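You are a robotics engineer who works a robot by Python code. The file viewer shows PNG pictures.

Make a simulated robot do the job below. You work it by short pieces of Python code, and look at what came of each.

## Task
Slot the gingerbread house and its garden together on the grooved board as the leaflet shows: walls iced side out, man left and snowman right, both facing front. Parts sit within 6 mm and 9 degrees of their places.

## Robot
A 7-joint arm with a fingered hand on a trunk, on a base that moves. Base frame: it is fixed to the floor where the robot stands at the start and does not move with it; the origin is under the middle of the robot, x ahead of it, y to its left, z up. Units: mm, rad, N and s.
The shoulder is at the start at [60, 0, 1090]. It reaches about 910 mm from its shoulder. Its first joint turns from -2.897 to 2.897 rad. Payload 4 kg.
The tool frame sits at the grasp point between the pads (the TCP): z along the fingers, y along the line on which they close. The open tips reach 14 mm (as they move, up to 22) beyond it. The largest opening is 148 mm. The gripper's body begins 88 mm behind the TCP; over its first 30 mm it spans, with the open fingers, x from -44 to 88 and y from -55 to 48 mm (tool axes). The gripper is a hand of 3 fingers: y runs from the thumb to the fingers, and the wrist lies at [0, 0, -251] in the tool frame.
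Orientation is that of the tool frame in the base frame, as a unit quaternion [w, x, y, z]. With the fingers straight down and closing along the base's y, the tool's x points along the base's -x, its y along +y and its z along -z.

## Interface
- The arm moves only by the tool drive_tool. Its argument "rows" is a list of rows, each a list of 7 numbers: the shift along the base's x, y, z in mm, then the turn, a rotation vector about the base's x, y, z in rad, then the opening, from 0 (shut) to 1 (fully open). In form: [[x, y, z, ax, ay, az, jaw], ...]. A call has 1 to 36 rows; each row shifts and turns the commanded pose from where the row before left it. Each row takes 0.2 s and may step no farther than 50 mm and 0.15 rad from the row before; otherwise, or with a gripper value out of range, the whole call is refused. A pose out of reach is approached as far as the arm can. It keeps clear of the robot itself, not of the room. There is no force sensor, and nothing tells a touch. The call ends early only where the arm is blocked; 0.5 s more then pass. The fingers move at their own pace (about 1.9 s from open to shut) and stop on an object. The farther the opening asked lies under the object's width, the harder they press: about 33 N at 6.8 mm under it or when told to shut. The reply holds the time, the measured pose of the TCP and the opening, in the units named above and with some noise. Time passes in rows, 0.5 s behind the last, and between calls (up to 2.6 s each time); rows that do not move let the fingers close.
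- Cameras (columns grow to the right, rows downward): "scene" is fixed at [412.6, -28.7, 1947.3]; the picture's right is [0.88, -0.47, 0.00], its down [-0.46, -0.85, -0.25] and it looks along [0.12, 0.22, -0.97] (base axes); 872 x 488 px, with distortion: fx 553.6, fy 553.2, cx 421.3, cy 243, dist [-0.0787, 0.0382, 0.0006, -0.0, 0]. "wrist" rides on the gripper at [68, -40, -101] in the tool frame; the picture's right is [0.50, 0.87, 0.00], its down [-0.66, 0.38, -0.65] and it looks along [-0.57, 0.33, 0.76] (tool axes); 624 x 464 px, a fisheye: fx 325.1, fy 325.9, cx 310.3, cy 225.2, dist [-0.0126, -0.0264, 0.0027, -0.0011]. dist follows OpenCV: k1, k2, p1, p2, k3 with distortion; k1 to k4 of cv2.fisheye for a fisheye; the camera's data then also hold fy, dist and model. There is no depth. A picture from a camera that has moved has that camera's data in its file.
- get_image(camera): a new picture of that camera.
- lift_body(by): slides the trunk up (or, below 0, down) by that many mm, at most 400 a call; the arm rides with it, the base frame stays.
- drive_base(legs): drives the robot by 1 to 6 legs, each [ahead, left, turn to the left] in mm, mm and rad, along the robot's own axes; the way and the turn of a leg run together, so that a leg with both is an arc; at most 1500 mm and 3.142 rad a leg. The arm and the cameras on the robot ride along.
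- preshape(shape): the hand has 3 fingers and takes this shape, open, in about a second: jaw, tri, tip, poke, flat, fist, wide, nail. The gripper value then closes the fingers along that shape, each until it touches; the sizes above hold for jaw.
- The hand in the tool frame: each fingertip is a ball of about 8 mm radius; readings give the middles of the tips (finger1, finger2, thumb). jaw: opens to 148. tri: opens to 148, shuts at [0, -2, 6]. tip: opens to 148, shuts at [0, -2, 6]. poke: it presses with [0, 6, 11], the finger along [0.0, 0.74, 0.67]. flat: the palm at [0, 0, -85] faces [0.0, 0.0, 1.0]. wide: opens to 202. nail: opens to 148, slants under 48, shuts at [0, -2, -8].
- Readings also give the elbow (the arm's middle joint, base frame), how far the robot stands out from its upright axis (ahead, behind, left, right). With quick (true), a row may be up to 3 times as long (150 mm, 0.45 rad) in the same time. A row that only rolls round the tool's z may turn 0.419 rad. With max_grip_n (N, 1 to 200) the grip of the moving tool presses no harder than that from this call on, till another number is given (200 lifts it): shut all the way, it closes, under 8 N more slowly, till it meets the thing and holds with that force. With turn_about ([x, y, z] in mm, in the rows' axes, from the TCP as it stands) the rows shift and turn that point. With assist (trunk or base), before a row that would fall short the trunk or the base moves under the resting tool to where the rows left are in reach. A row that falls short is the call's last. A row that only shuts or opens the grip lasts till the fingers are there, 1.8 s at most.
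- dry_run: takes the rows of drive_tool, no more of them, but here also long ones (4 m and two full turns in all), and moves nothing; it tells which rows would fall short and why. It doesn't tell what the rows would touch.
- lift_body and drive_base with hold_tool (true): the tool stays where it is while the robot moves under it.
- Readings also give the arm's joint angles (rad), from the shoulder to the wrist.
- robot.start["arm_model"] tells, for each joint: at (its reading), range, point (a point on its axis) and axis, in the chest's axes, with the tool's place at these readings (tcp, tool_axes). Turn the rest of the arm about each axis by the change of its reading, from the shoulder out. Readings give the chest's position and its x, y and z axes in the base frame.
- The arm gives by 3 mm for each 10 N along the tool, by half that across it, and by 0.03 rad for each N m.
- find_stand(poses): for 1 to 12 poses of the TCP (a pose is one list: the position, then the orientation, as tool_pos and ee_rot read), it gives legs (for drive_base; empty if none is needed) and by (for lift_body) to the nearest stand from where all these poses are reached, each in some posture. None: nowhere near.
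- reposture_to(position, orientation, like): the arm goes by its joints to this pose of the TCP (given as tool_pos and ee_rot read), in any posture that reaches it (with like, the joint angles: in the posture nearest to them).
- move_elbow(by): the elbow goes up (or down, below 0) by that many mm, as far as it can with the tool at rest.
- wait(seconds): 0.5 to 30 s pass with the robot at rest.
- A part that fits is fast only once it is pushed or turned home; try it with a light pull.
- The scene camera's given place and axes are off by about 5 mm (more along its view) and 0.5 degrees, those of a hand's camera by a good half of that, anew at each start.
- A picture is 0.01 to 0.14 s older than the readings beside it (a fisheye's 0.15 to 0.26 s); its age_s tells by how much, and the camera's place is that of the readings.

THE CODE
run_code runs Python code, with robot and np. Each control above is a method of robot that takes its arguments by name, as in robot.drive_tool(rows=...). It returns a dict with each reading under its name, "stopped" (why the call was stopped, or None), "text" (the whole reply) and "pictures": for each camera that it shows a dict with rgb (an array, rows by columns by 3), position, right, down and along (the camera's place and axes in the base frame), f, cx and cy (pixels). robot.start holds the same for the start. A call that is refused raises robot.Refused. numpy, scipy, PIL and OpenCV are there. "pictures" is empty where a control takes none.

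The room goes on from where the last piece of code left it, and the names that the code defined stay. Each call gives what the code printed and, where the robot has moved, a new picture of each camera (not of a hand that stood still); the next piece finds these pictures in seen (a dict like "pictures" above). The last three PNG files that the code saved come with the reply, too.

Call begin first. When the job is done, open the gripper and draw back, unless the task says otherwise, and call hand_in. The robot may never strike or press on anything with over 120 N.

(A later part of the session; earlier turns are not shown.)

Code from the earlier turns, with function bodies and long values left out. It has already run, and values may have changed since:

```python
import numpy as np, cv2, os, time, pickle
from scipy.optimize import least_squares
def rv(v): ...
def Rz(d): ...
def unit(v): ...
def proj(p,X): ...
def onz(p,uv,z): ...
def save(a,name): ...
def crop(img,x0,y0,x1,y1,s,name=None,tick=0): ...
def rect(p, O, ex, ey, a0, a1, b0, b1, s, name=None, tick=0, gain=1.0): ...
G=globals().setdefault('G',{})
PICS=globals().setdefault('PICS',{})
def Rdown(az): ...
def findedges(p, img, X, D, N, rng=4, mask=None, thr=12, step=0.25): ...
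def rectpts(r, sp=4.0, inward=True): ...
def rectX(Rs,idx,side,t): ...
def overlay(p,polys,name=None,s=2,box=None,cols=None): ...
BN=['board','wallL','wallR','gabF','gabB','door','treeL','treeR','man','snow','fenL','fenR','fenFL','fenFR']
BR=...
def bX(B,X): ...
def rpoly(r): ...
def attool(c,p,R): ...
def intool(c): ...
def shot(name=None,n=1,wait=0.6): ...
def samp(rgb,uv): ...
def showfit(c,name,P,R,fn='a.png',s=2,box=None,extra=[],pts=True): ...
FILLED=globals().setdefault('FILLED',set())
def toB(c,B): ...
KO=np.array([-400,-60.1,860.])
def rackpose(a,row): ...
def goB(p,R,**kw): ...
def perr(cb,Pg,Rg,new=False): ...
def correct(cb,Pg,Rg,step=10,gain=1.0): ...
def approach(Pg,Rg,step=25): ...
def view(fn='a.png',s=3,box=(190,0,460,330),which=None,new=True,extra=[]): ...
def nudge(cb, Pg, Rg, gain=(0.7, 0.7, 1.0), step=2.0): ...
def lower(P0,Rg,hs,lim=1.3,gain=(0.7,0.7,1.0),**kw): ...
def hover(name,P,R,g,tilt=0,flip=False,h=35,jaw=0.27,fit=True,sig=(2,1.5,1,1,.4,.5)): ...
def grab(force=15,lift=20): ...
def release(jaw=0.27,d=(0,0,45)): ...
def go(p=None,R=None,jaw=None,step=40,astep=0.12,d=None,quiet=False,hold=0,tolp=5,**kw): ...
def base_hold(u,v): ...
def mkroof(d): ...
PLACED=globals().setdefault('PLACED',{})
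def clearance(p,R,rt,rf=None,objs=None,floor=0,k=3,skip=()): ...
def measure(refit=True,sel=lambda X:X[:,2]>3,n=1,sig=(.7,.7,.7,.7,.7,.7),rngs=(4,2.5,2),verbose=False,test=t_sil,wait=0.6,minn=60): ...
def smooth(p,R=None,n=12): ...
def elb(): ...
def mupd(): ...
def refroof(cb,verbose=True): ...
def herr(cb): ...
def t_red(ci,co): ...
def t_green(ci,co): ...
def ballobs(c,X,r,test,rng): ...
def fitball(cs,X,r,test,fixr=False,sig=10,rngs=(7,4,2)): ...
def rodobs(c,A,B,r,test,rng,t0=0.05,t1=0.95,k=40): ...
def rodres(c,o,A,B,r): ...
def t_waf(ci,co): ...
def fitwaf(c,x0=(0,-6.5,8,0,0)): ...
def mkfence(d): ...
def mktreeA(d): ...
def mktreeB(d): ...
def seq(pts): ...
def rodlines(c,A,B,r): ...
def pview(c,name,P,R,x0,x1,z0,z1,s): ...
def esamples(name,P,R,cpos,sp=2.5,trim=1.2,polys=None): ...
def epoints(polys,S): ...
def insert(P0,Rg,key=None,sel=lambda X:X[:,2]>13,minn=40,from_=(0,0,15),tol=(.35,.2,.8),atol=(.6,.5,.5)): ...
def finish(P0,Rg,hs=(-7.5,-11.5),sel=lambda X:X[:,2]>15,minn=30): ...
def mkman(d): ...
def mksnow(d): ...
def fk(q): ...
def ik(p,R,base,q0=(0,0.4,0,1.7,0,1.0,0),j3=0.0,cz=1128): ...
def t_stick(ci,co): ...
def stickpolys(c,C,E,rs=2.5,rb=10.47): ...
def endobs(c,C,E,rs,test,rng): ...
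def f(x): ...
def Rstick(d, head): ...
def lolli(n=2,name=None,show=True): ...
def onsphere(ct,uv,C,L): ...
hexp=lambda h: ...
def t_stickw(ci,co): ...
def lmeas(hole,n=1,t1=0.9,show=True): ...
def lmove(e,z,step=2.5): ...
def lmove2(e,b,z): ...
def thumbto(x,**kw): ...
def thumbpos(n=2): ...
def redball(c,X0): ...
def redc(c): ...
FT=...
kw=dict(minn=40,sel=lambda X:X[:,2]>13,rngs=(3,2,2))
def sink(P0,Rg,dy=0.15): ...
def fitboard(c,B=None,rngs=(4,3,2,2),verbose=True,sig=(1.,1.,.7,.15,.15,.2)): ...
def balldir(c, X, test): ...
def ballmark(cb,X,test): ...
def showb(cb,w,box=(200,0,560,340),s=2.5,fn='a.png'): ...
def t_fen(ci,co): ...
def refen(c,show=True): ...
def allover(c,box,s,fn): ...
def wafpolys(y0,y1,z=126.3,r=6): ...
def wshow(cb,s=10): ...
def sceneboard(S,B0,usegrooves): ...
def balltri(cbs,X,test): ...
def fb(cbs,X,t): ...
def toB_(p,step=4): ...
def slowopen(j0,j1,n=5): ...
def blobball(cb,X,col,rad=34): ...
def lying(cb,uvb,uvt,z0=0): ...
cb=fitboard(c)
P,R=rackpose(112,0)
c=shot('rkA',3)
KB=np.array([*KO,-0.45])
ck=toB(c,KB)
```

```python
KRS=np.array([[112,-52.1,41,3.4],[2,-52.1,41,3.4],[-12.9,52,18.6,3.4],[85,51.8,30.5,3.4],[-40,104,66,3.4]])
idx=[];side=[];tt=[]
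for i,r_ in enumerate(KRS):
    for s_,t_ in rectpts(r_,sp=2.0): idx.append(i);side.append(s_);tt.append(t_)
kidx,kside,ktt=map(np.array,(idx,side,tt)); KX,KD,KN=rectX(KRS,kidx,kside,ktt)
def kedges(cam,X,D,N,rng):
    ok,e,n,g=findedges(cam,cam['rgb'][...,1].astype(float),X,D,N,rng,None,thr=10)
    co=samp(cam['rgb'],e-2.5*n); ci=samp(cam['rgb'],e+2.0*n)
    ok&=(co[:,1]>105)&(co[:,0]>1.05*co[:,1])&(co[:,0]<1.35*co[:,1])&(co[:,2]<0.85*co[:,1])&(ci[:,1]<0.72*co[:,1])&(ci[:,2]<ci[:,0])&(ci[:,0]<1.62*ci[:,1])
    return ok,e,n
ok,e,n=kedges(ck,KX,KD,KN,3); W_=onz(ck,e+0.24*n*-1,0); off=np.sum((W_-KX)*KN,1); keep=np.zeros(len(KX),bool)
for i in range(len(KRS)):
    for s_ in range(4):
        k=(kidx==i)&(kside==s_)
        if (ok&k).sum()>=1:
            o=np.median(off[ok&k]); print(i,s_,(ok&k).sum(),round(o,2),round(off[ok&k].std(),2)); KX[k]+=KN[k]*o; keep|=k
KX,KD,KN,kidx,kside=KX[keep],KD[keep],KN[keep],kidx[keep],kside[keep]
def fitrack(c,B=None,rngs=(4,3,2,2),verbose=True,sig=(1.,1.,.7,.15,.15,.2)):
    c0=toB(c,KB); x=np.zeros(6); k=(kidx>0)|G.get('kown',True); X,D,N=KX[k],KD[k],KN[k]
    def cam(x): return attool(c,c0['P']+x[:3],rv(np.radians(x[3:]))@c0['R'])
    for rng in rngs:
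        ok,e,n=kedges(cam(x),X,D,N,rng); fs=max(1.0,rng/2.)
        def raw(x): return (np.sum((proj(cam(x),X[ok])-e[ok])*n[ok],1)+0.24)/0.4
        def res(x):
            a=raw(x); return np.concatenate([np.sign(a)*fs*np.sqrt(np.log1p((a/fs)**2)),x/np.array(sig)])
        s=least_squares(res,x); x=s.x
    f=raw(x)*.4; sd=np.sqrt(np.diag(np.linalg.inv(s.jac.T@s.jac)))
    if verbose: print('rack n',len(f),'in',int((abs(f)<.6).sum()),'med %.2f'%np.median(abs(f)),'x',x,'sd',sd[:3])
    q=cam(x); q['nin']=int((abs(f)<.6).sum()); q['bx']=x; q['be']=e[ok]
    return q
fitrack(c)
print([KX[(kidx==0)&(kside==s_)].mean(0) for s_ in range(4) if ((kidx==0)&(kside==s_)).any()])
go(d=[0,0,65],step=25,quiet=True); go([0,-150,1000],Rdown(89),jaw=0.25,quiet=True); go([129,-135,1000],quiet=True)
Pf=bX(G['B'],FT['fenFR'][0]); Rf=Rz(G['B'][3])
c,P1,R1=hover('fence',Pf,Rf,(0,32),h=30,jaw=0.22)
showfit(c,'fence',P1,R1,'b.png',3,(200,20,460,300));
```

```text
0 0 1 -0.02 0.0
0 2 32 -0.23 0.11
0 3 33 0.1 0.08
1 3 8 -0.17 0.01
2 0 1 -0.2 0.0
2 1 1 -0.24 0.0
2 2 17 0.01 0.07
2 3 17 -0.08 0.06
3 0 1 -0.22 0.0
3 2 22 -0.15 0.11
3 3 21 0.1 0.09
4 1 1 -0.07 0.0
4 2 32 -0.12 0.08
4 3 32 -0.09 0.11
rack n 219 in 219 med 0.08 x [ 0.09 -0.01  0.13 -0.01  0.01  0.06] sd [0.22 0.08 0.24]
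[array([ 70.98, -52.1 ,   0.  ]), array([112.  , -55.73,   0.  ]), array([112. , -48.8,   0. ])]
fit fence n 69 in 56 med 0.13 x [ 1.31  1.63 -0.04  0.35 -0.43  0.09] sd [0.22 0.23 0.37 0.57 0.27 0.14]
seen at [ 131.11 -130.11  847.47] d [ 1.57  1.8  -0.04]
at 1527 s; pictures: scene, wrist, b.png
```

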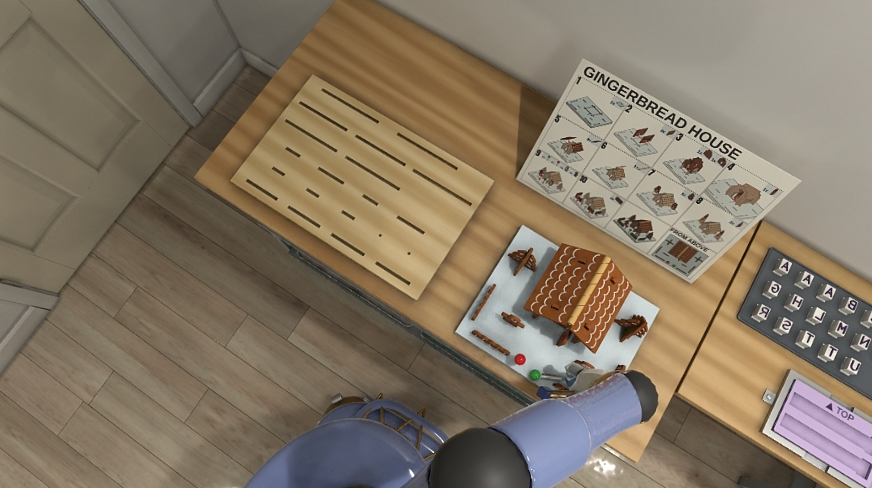

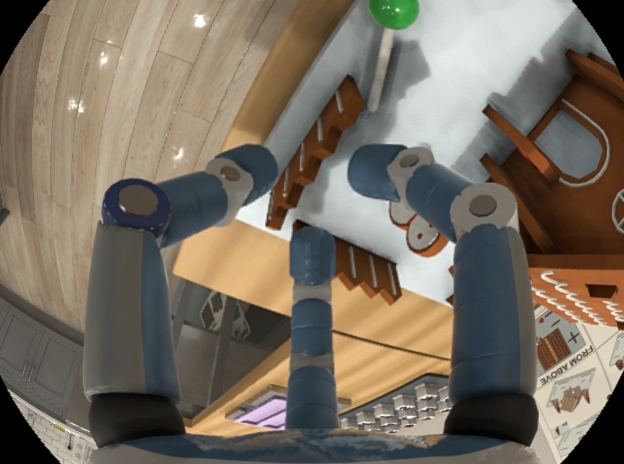

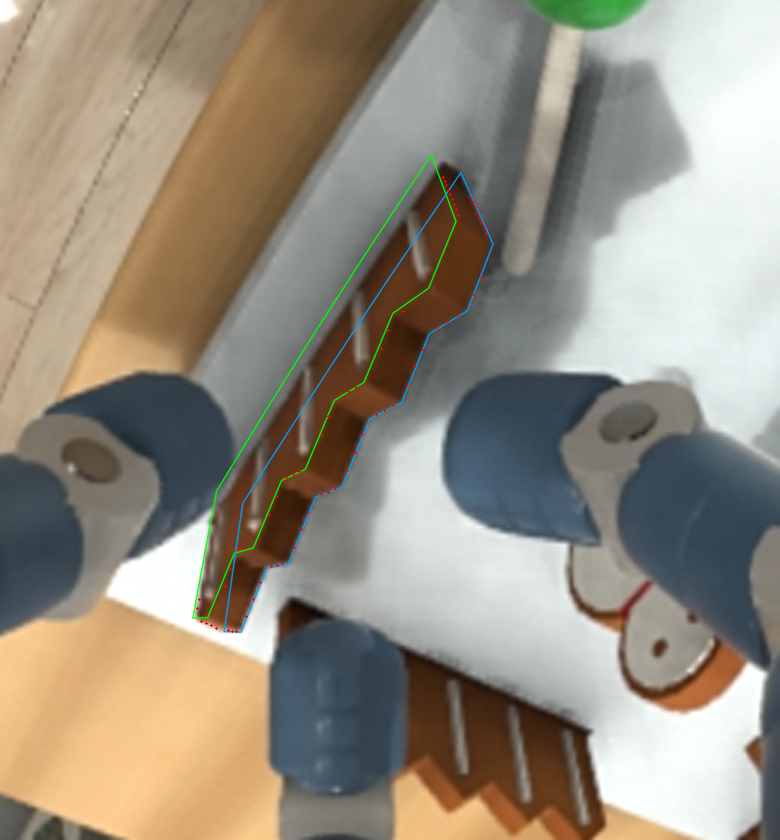

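```python
grab(15,lift=22); FILLED.discard('fenFR')
go([G['p'][0],G['p'][1],990],step=20,quiet=True)
go([0,-145,990],Rdown(89),quiet=True); go([-288,-112,990],Rdown(89.5),quiet=True)
BOARD=G['B'].copy(); fitboardB=fitboard; fitboard=fitrack; G['B']=KB.copy(); G['kown']=True
P0=np.array([112,-52.27,0.]); Rg=np.eye(3)
approach(P0+[0,0,28],Rg)
c=shot(None,3); G['c']=c; refen(c)
cb=fitboard(c); G['cb']=cb; print(perr(cb,P0+[0,0,28],Rg))
a=overlay(cb,[rpoly(r_) for r_ in KRS],None,2.5,(230,0,600,300))
for e in cb['be']: cv2.circle(a,tuple(np.round((e-[230,0]+.5)*2.5-.5).astype(int)),2,(255,0,0),-1)
save(a,'b.png')
```

```text
grip 6.0 [[5.0, 4.2, 4.9], [-5.9, 3.4, 5.4], [0.0, -12.0, 5.8]]
[62, 62, 62, 62, 62, 62]
fit fence n 88 in 80 med 0.13 x [-0.03 -0.01  0.    0.01 -0.09 -0.03] sd [0.08 0.05 0.12 0.08 0.14 0.09]
grip point in tool [-0.66 -4.15  3.71] turn [ 3.67  1.15 -0.12]
rack n 186 in 186 med 0.06 x [-0.02 -1.18 -0.15 -0.02  0.03  0.02] sd [0.27 0.08 0.24]
(array([-0.31,  1.19,  1.4 ]), array([ 3.85,  0.94, -0.04]))
at 1537 s; pictures: scene, wrist, a.png, b.png
```

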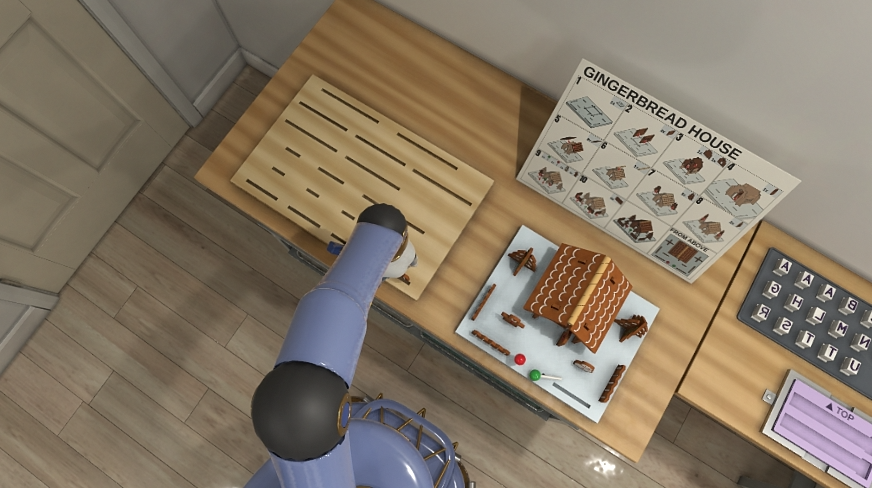

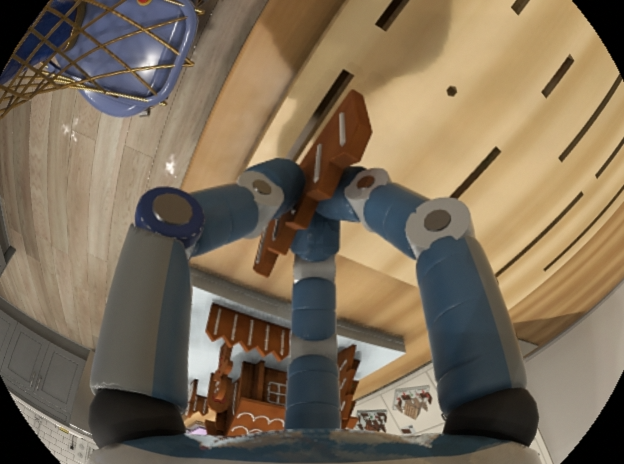

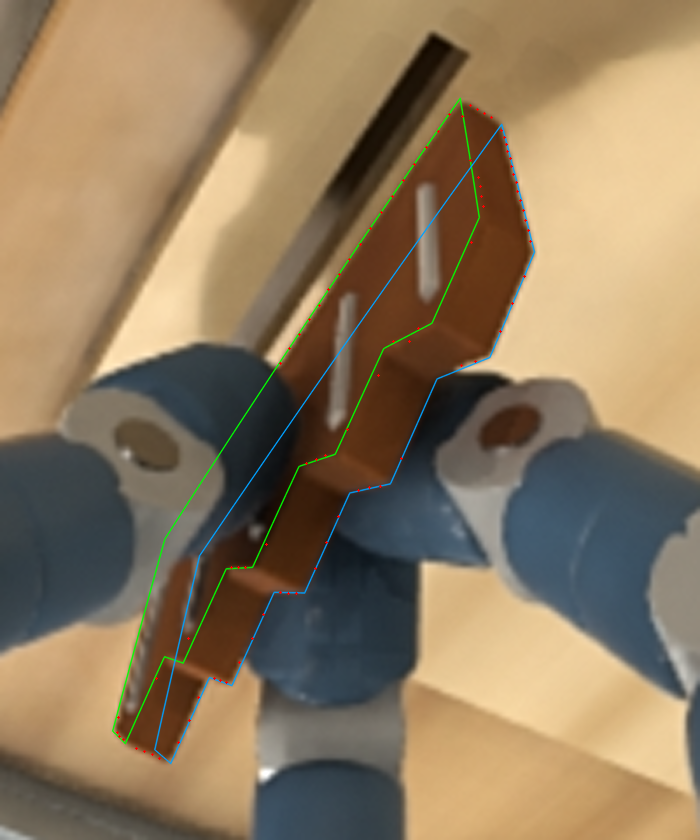

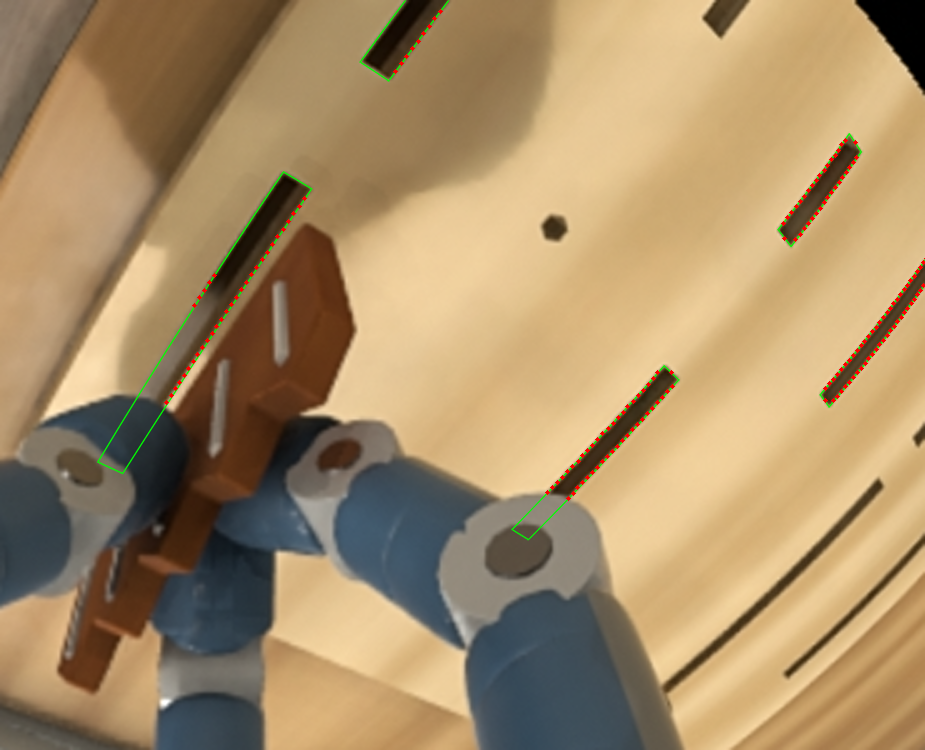

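```python
kw.update(minn=40,test=t_fen)
correct(cb,P0+[0,0.1,14],Rg); cb=measure(**kw); print(cb['nin'],cb['bx'],perr(cb,P0+[0,0,14],Rg),G['slip'])
G['kown']=False
correct(cb,P0+[0,0.1,5],Rg); cb=measure(**kw); print(cb['nin'],cb['bx'],perr(cb,P0+[0,0,5],Rg),G['slip'])
nudge(cb,P0+[0,0.1,1.5],Rg,(.8,.8,1))
ok=sink(P0,Rg,dy=0.1); print(ok,G['cb']['nin'],G['cb']['bx'])
if ok: print(lower(P0,Rg,(-8,-11.3),minn=30,sel=lambda X:X[:,2]>15,rngs=(3,2,2),test=t_fen))
view(extra=[rpoly(KRS[0])],box=(220,40,440,300))
```

```text
124 [ 0.15 -0.97 -0.07 -0.01  0.02 -0.01] (array([0.78, 0.08, 0.1 ]), array([ 0.04,  0.27, -0.12])) [ 0.36  0.45 -0.24  0.5  -0.28 -0.23]
111 [-0.19 -0.62 -0.53  0.03  0.05 -0.06] (array([ 0.92, -0.41,  0.16]), array([-0.15, -0.46, -0.15])) [-0.39  0.55  0.32  0.86  0.14 -0.14]
 servo 2 err [ 0.42 -0.05  0.09] [-0.1  -0.38 -0.07] slip [-0.38  0.57  0.34  0.88  0.13 -0.17] nb 106
 h -0.5 err [-0.54  0.77  0.74] [-0.12 -0.47 -0.17] slip [-0.39  0.53  0.36  0.82  0.11 -0.22] part [-0.93  1.31  1.1 ]
 h -2.5 err [-0.03 -0.05 -0.34] [-0.12 -0.43 -0.14] slip [-0.46  0.56  0.41  0.87  0.15 -0.23] part [-0.49  0.52  0.06]
 h -5 err [ 0.3  -0.54  0.01] [-0.08 -0.41 -0.11] slip [-0.6   0.96  0.47  1.63  0.35 -0.07] part [-0.3   0.42  0.47]
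True 96 [ 0.01 -0.1   0.46  0.08  0.06 -0.01]
 h -8 err [-0.06 -0.31 -0.05] [-0.15 -0.44 -0.15] slip [-0.56  0.57  0.49  0.97  0.2  -0.22] part [-0.62  0.27  0.43]
 h -11.3 err [-0.04  0.12  0.14] [-0.15 -0.43 -0.15] slip [-0.6   0.67  0.49  1.07  0.21 -0.13] part [-0.64  0.8   0.63]
True
at 1550 s; pictures: scene, wrist, a.png
```

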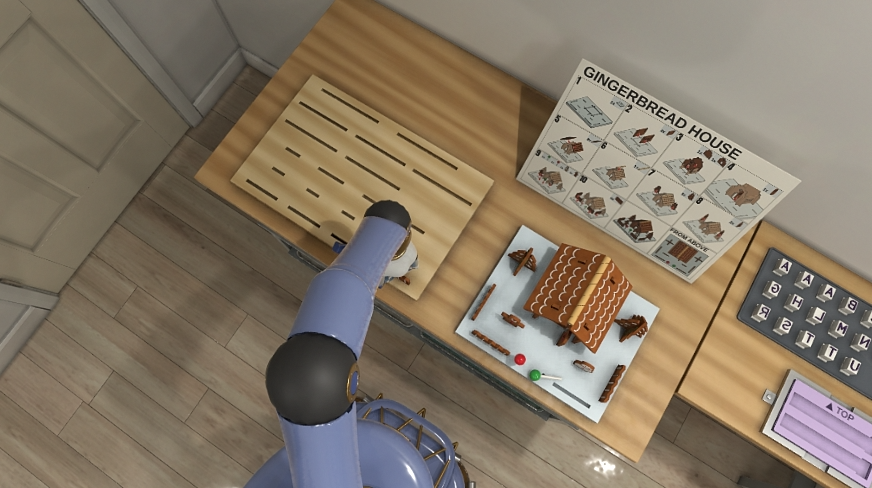

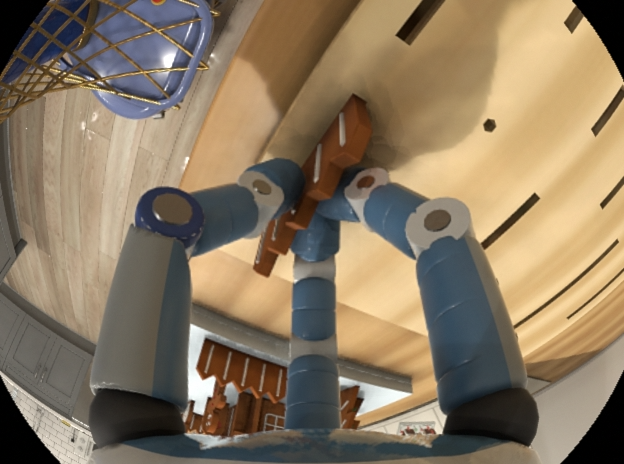

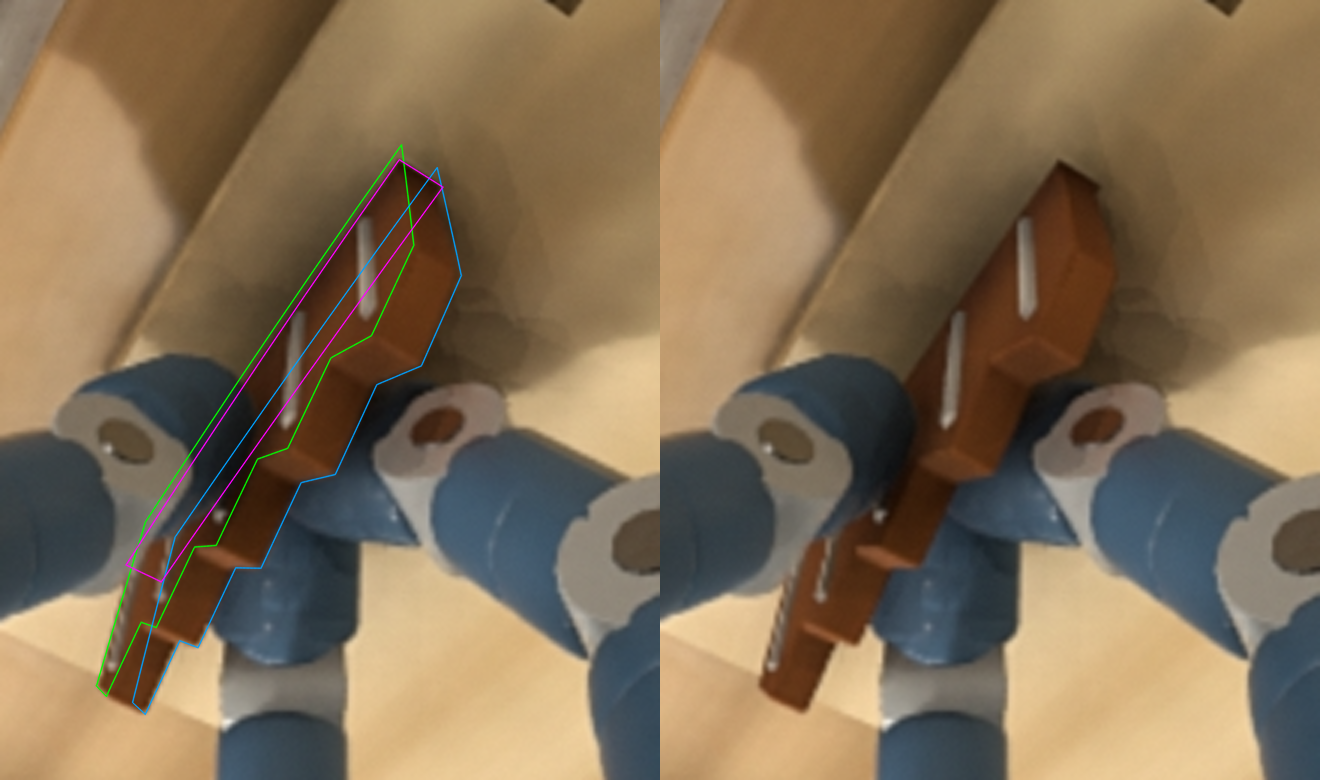

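```python
release(0.2,(0,0,60))
fitboard=fitboardB; G['B']=BOARD.copy(); PLACED.pop('fenFR')
go([-288,-130,1020],step=25,quiet=True); go([-60,-150,1020],Rdown(60),quiet=True)
base_hold(150,-690)
goB([12.2,-117.1,150],Rdown(39),jaw=0.21,quiet=True)
goB([12.2,-117.1,62],Rdown(39),step=20,quiet=True)
c=shot('re0',3); cb=fitboard(c); print(cb['P'],G['r']['joint angles'])
Xl=fitball([cb],np.array([12.2,-117.1,10.6]),10.5,t_green,fixr=True,sig=1.5); print(Xl)
a=overlay(cb,[rpoly(BR[0]),rpoly(BR[BN.index('fenFR')]),hexp((27,-108.1)),hexp((-27,-108.1))]+stickpolys(cb,np.array([12.2,-117.1,10.6]),np.array([58.6,-94,2.5]),2.5,10.5),'a.png',4,(200,40,460,280))
```

```text
base (array([ 147.46, -691.14]), np.float64(-0.03537777124952413)) [ -61.94 -150.33 1020.1 ]
board n 87 in 87 med 0.07 x [-1.27 -0.53 -0.46 -0.02  0.08 -0.  ] sd [0.41 0.18 0.43]
[  11.81 -116.78   62.04] [-0.497, 0.733, -0.429, 1.627, 0.374, 0.864, 0.829]
(array([  11.96, -118.19,   10.77]), np.float64(10.500037953594846), [24])
at 1565 s; pictures: scene, wrist, a.png
```

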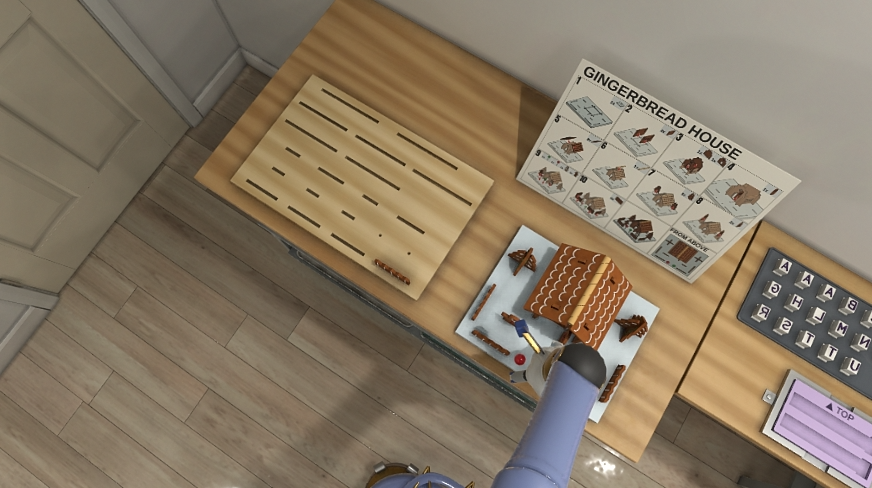

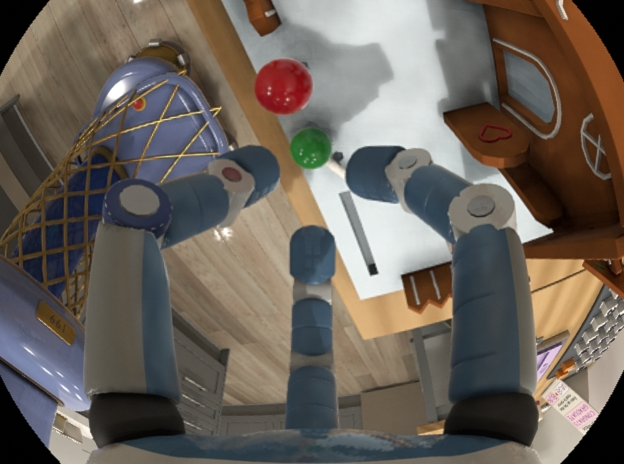

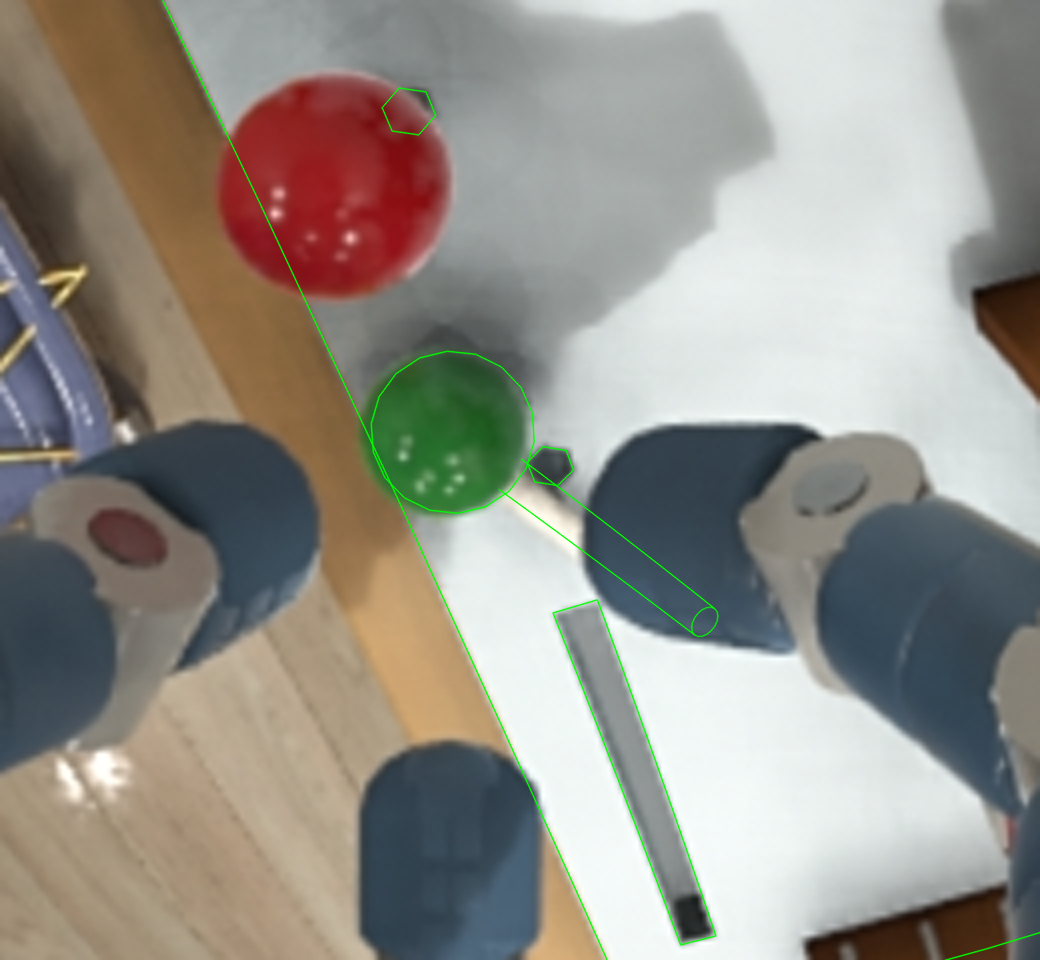

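```python
def gball(cb,X0):
    x=np.array(X0[:2],float)
    for rng in (8,4,2.5):
        o=ballobs(cb,np.array([*x,10.6]),10.6,t_green,rng)
        s=least_squares(lambda y:np.concatenate([(np.linalg.norm(np.cross(o,np.array([y[0],y[1],10.6])-cb['position']),axis=1)-y[2])/.2,(y-[*x,10.6])/[5,5,.4]]),[*x,10.6],loss='soft_l1'); x=s.x[:2]
    print('green',x,len(o),round(s.x[2],2)); return np.array([*x,10.6])
Xl=gball(cb,[12,-118.2])
go(d=Rz(G['B'][3])@(Xl+[0,0,22]-cb['P']),step=8,quiet=True)
c=shot(None,2); cb=fitboard(c); Xl=gball(cb,Xl); print((Xl-cb['P'])@cb['R'])
go(d=Rz(G['B'][3])@(Xl+[0,0,5.4]-cb['P']),step=4,quiet=True)
c=shot('re1',2); cb=fitboard(c); Xl=gball(cb,Xl); print((Xl-cb['P'])@cb['R'],c['P']-G['p'],c['tips'].tolist())
```

```text
green [  12.03 -118.22] 24 10.52
board n 91 in 90 med 0.08 x [-1.05 -0.89 -0.05  0.    0.06  0.04] sd [0.4  0.11 0.37]
green [  12.   -118.08] 26 10.59
[-0.06  1.09 21.53]
board n 88 in 88 med 0.07 x [-0.77  0.07 -0.85 -0.01  0.11 -0.01] sd [0.39 0.11 0.34]
green [  12.03 -118.33] 16 10.6
[-0.32 -0.44  5.78] [-0.35  0.06  0.8 ] [[19.9, 11.1, 5.7], [-19.6, 12.1, 6.3], [0.4, -23.7, 5.9]]
at 1569 s; pictures: scene, wrist
```

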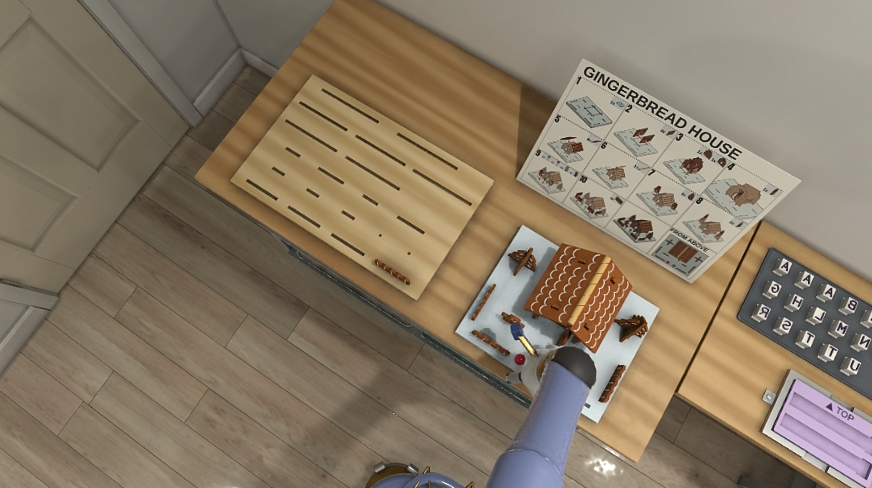

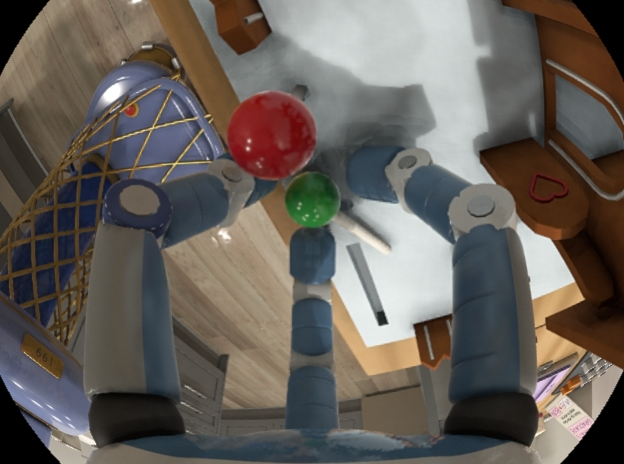

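```python
go(d=Rz(G['B'][3])@(Xl+[0,0,5.0]-cb['P']),quiet=True)
go(jaw=0,max_grip_n=12,quiet=True)
c=shot('re2',2); cb=fitboard(c,verbose=False); print(cb['P'],c['w'],c['tips'].tolist()); ztool=cb['P'][2]
if c['w']>13:
    smooth(G['p']+[0,0,8],n=5); c2=shot('re3',2); print(c2['w'])
    save(np.hstack([crop(k['rgb'],270,150,410,270,4.3,tick=10) for k in (PICS['grn5'],c,c2)]),'a.png')
```

```text
[  12.29 -118.11   15.94] 18.3 [[13.0, 8.7, 4.5], [-12.8, 6.5, 4.8], [-0.4, -17.2, 5.5]]
18.3
at 1574 s; pictures: scene, wrist, a.png
```

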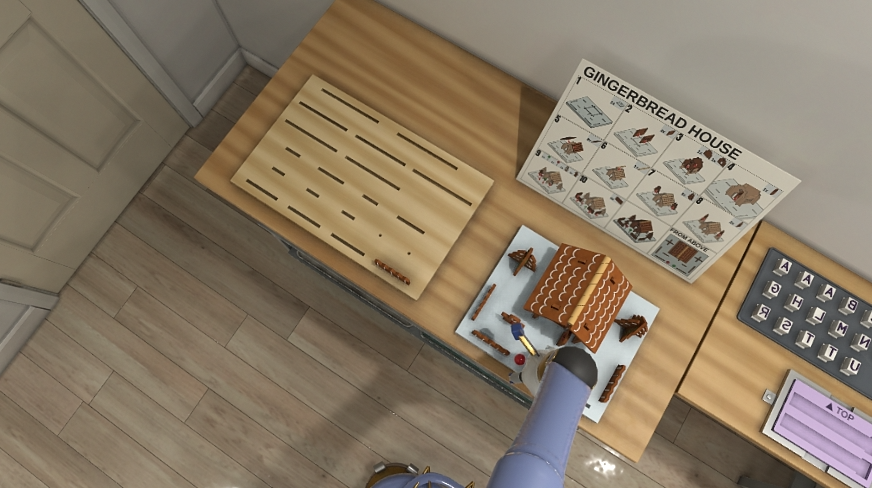

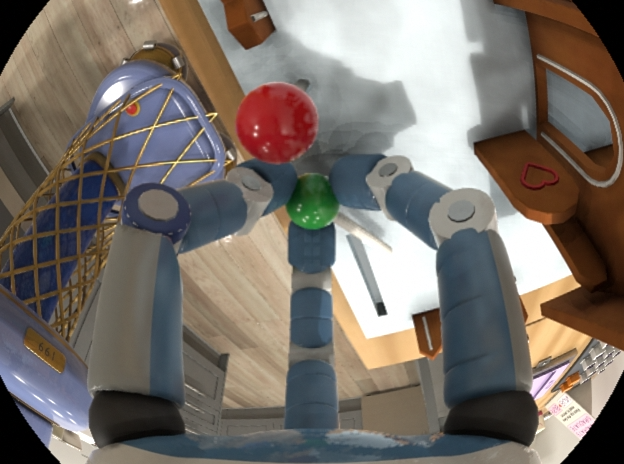

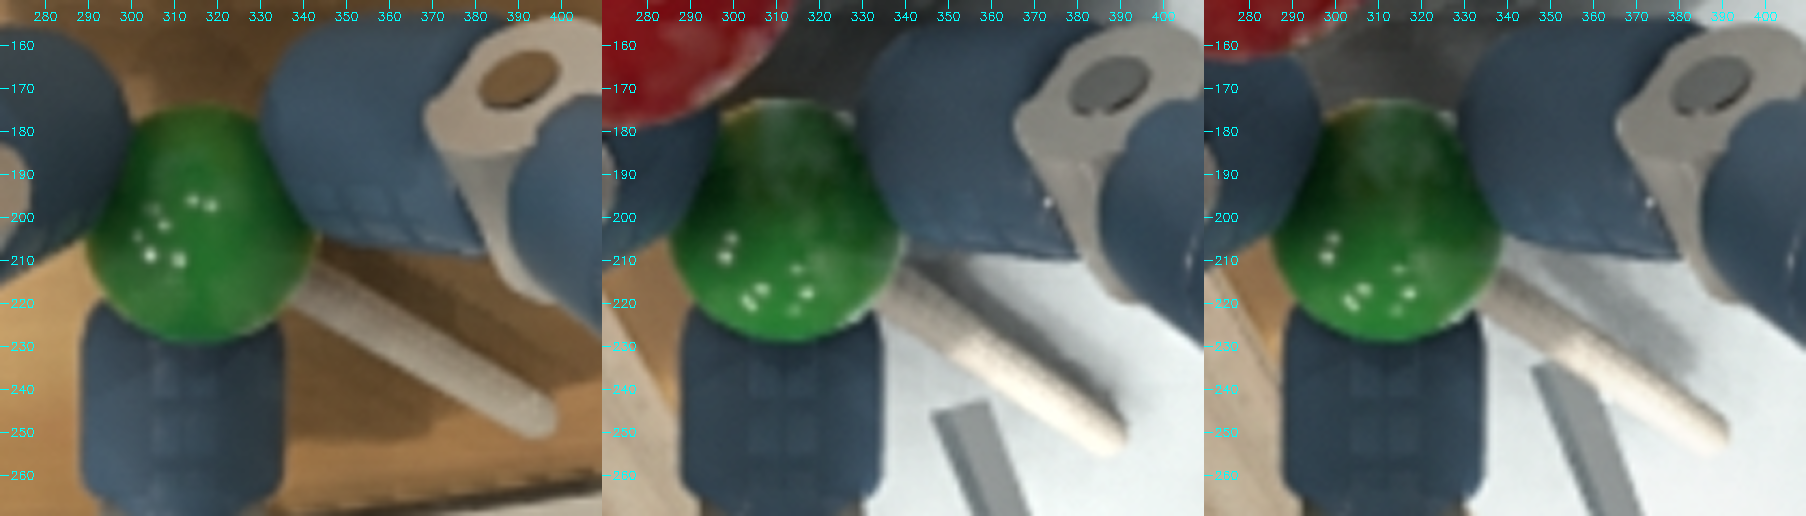

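```python
ct=intool(c2); LC=np.array([0,-1.0,5.0]); LE=onsphere(ct,(387.3,250.3),LC,52.3); Ld=unit(LE-LC); print(LE,Ld); G['LC'],G['LE']=LC,LE
for p,R in (([-10,-122,990],Rdown(195)),([0,-125,995],Rstick(Ld,15)),([40,-135,975],Rstick(Ld,55)),([65,-130,925],Rstick(Ld,76))): print(ik(p,R,(147,-691)))
smooth(G['p']+[3,0,80],n=10)
smooth([10,-122,990],Rdown(110),n=16)
smooth([-10,-122,990],Rdown(195),n=17)
smooth([0,-125,995],Rstick(Ld,15),n=20)
smooth([45,-135,975],Rstick(Ld,60),n=12)
print(G['r']['joint angles'])
c=shot('re4',2); ct=intool(c)
save(np.hstack([overlay(ct,stickpolys(ct,LC,LE,2.5,11),None,6,(275,165,415,275)),crop(c['rgb'],275,165,415,275,6,tick=10)]),'a.png'); print(c['w'])
```

```text
[-11.94  49.39  12.33] [-0.23  0.96  0.14]
(array([-0.3 ,  0.66, -0.  ,  1.44,  0.  ,  1.04, -1.53]), np.float64(0.0))
(array([-0.72,  1.18, -0.  ,  1.14, -1.15,  1.8 , -0.97]), np.float64(0.0))
(array([-0.71,  0.87, -0.  ,  2.06, -1.79,  1.38, -0.44]), np.float64(0.0))
(array([-0.5 ,  0.98, -0.  ,  2.29, -2.4 ,  1.52, -0.15]), np.float64(0.0))
[-1.103, 0.927, -0.473, 2.145, -1.772, 1.04, -0.276]
18.6
at 1591 s; pictures: scene, wrist, a.png
```

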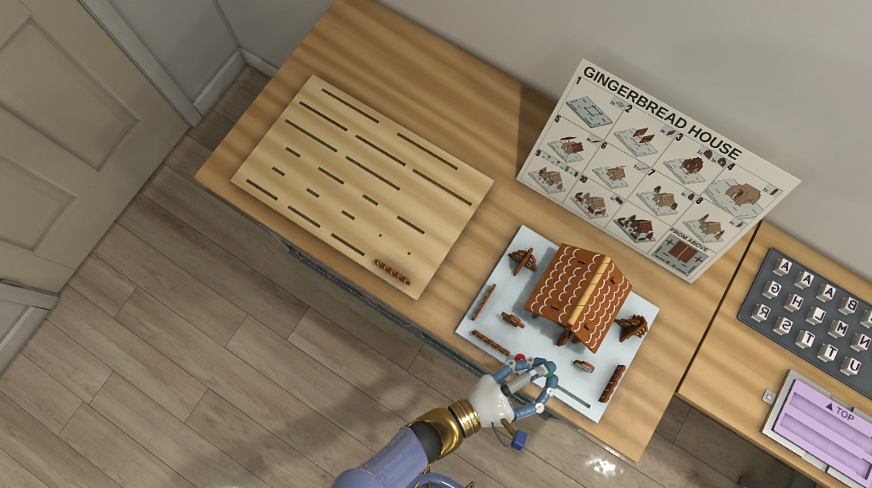

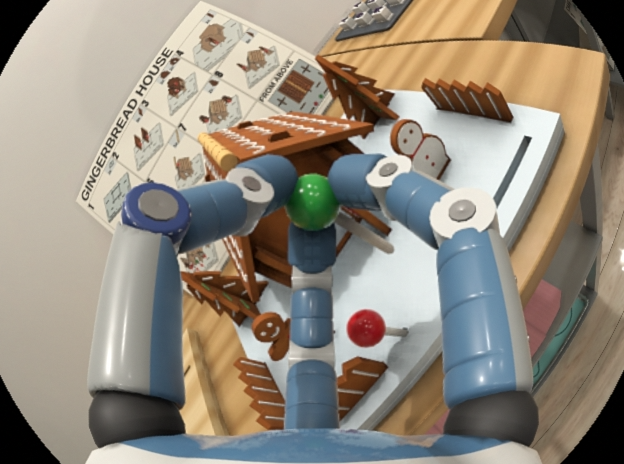

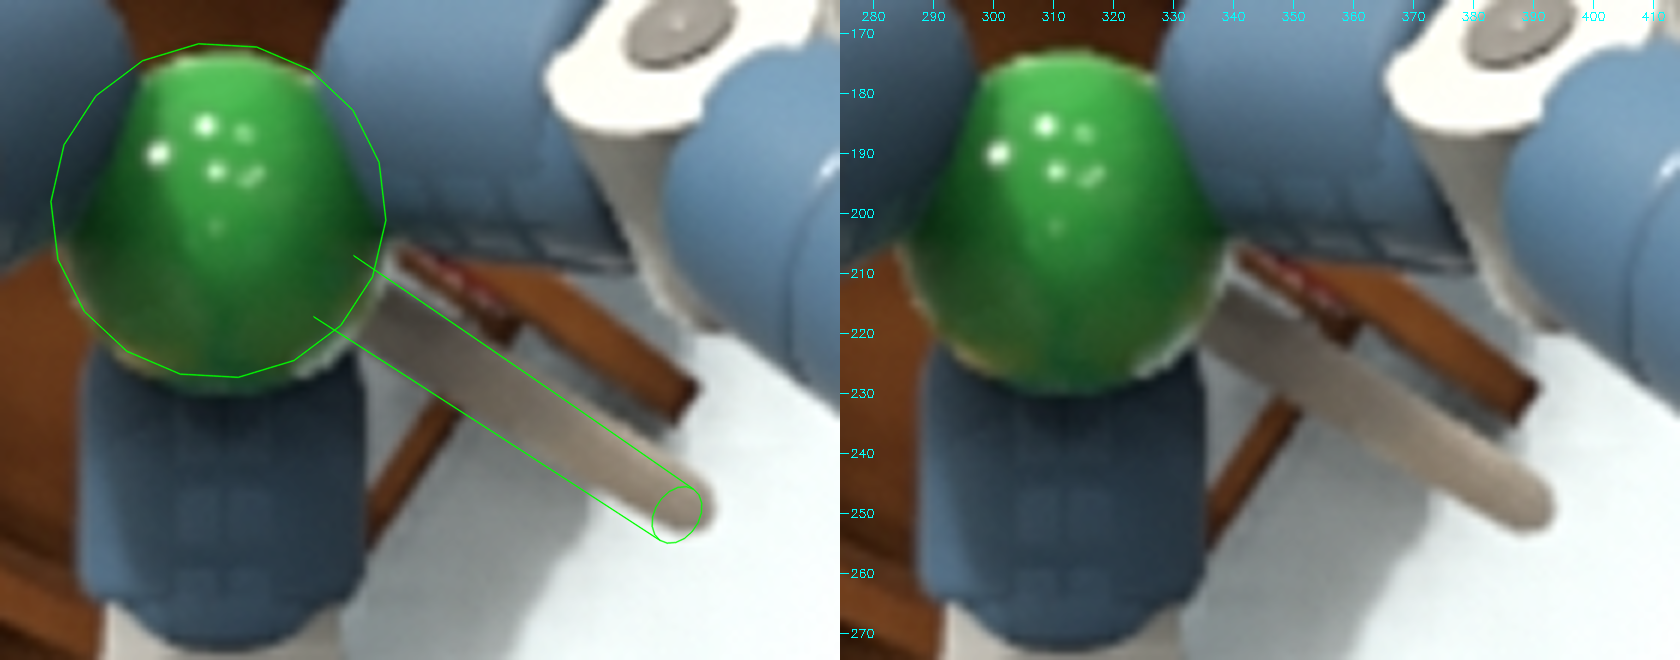

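```python
LC=onz(ct,np.array([311.7,201.8]),4.0); LE=onsphere(ct,(388.6,248.3),LC,52.3); Ld=unit(LE-LC); print(LC,LE,Ld); G['LC'],G['LE']=LC,LE
R3=Rstick(Ld,76); hole=(27,-108.1); HG=bX(G['B'],[27,-108.1,0])
Rb=Rz(-G['B'][3])@R3; print(clearance(np.array([27,-108.1,41.6])-Rb@LC,Rb,22,k=3,floor=0))
smooth(HG+[0,0,45]-R3@LE,R3,n=8)
smooth(HG+[0,0,11]-R3@LE,R3,n=6); print(G['r']['joint angles'])
e,b=lmeas(hole,show=False); lmove(e-[0,.3,0],5)
e,b=lmeas(hole,show=False); lmove(e-[0,.3,0],2.8)
e,b=lmeas(hole,2)
```

```text
[-0.13 -0.56  4.  ] [-11.12  49.74  13.18] [-0.21  0.96  0.18]
[(4.3, 'floor', 'f20'), (16.0, 'red3', 'f21'), (16.2, 'red0', 'f21')]
[-0.997, 1.063, -0.485, 2.295, -2.3, 1.155, 0.185]
t 1595.1 n 80 97 shift [-0.02 -0.33] tip [ 0.19 -0.37 11.01] ball [ 0.49 -0.22 63.31] w 18.7
t 1596.8 n 80 101 shift [-0.   -0.19] tip [-0.07  0.95  4.93] ball [ 0.09  1.1  57.23] w 18.3
t 1597.9 n 80 101 shift [ 0.02 -0.12] tip [0.33 0.14 3.12] ball [ 0.48  0.23 55.42] w 18.3
at 1598 s; pictures: scene, wrist, a.png
```

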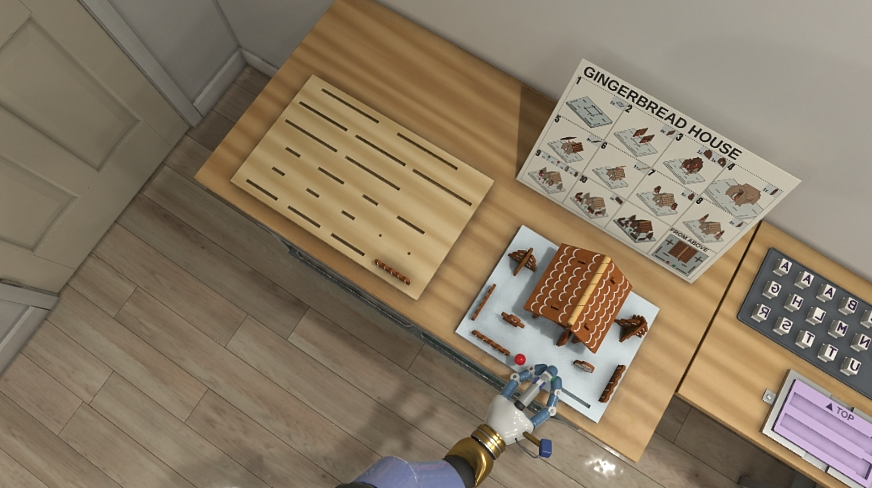

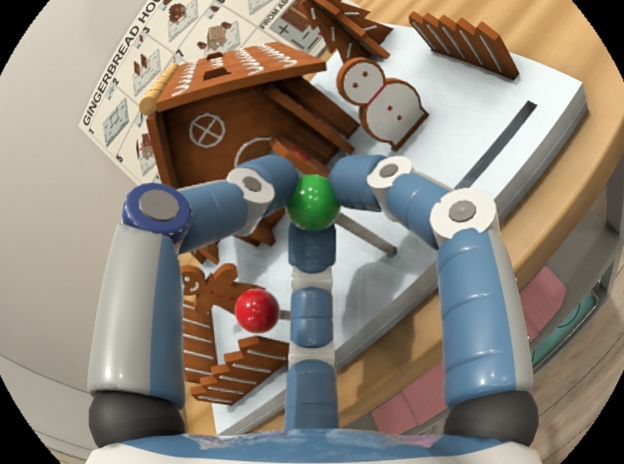

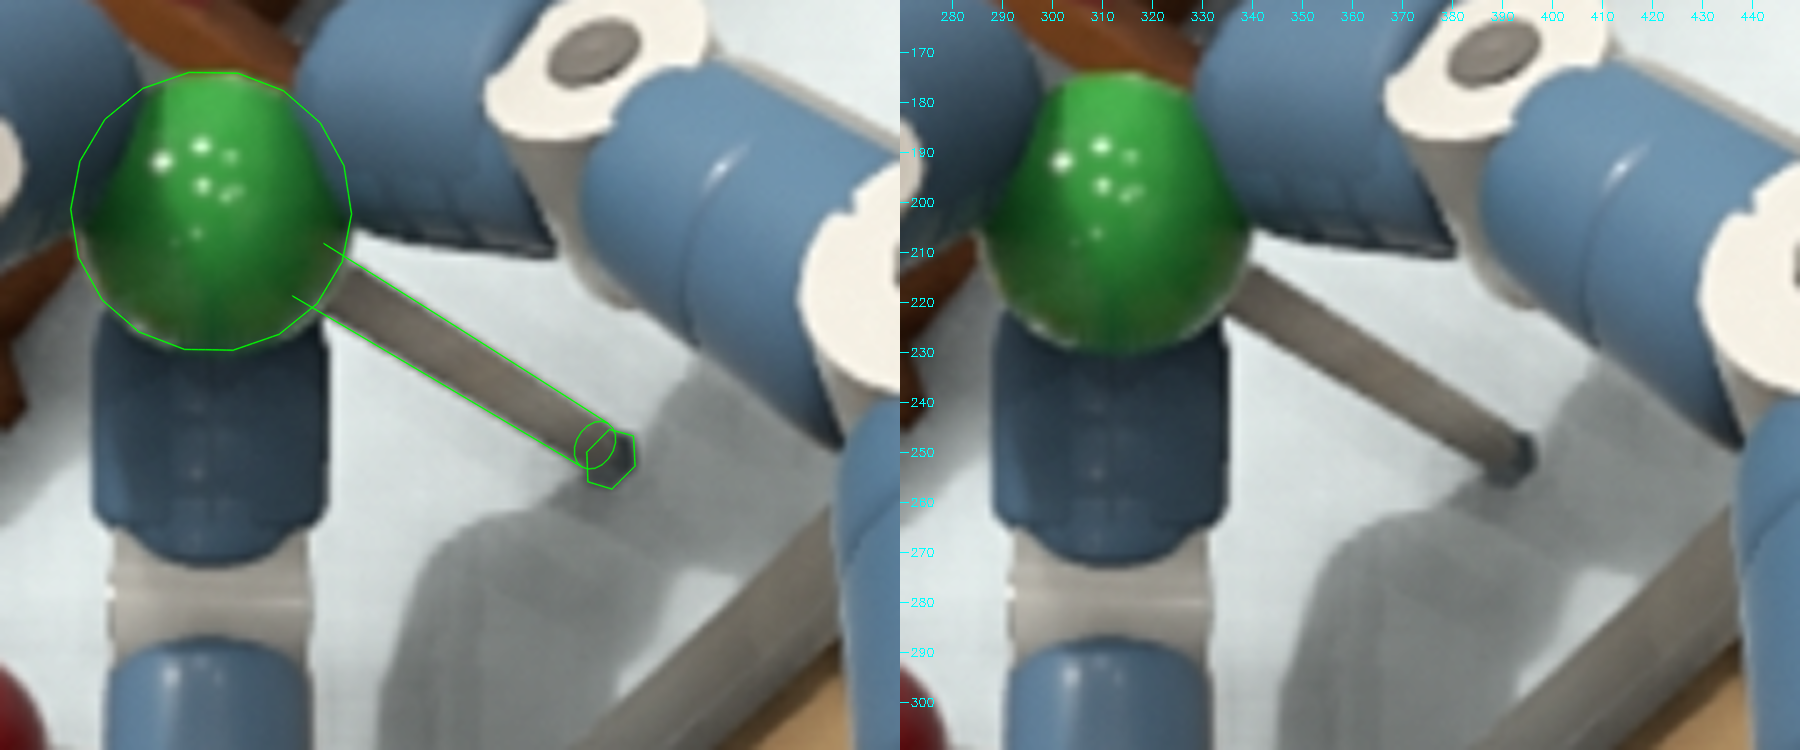

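```python
def grnc(c):
    a=c['rgb'][165:245,275:360].astype(float); m=(a[...,1]>1.3*a[...,0])&(a[...,1]>1.3*a[...,2]); y,x=np.nonzero(m); return np.array([x.mean()+275,y.mean()+165])
r0=grnc(G['c'])
for z,t1 in ((1,.85),(-0.7,.85),(-2.5,.8),(-6,.72),(-9,.68),(-10.6,.66)):
    if z>-5: lmove((e-[0,0.35,0])*[.7,.7,1],z)
    else: lmove2(e,b,z)
    e,b=lmeas(hole,t1=t1); dr=grnc(G['c'])-r0; print('  ball px',dr)
    if np.hypot(*dr)>1.5: print('give'); break
```

```text
t 1599.1 n 80 104 shift [0.07 0.02] tip [0.36 0.33 0.67] ball [ 0.44  0.41 52.97] w 18.4
  ball px [ 0.09 -0.2 ]
t 1600.2 n 80 103 shift [0.06 0.02] tip [ 0.12  0.33 -0.53] ball [ 0.15  0.41 51.77] w 18.4
  ball px [ 0.07 -0.21]
t 1601.4 n 80 106 shift [0.07 0.02] tip [-0.1   0.43 -2.44] ball [-0.05  0.5  49.86] w 18.4
  ball px [ 0.13 -0.15]
t 1602.9 n 80 107 shift [0.03 0.14] tip [ 0.04  0.03 -5.95] ball [-0.08  0.03 46.35] w 18.3
  ball px [ 0.18 -0.08]
t 1604.2 n 80 108 shift [0.06 0.09] tip [-0.35  0.16 -8.88] ball [-0.44  0.2  43.42] w 18.3
  ball px [ 0.21 -0.17]
t 1605.4 n 80 108 shift [0.12 0.45] tip [  0.01   0.04 -10.32] ball [-0.35 -0.03 41.98] w 18.7
  ball px [0.81 0.06]
at 1605 s; pictures: scene, wrist, a.png
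```

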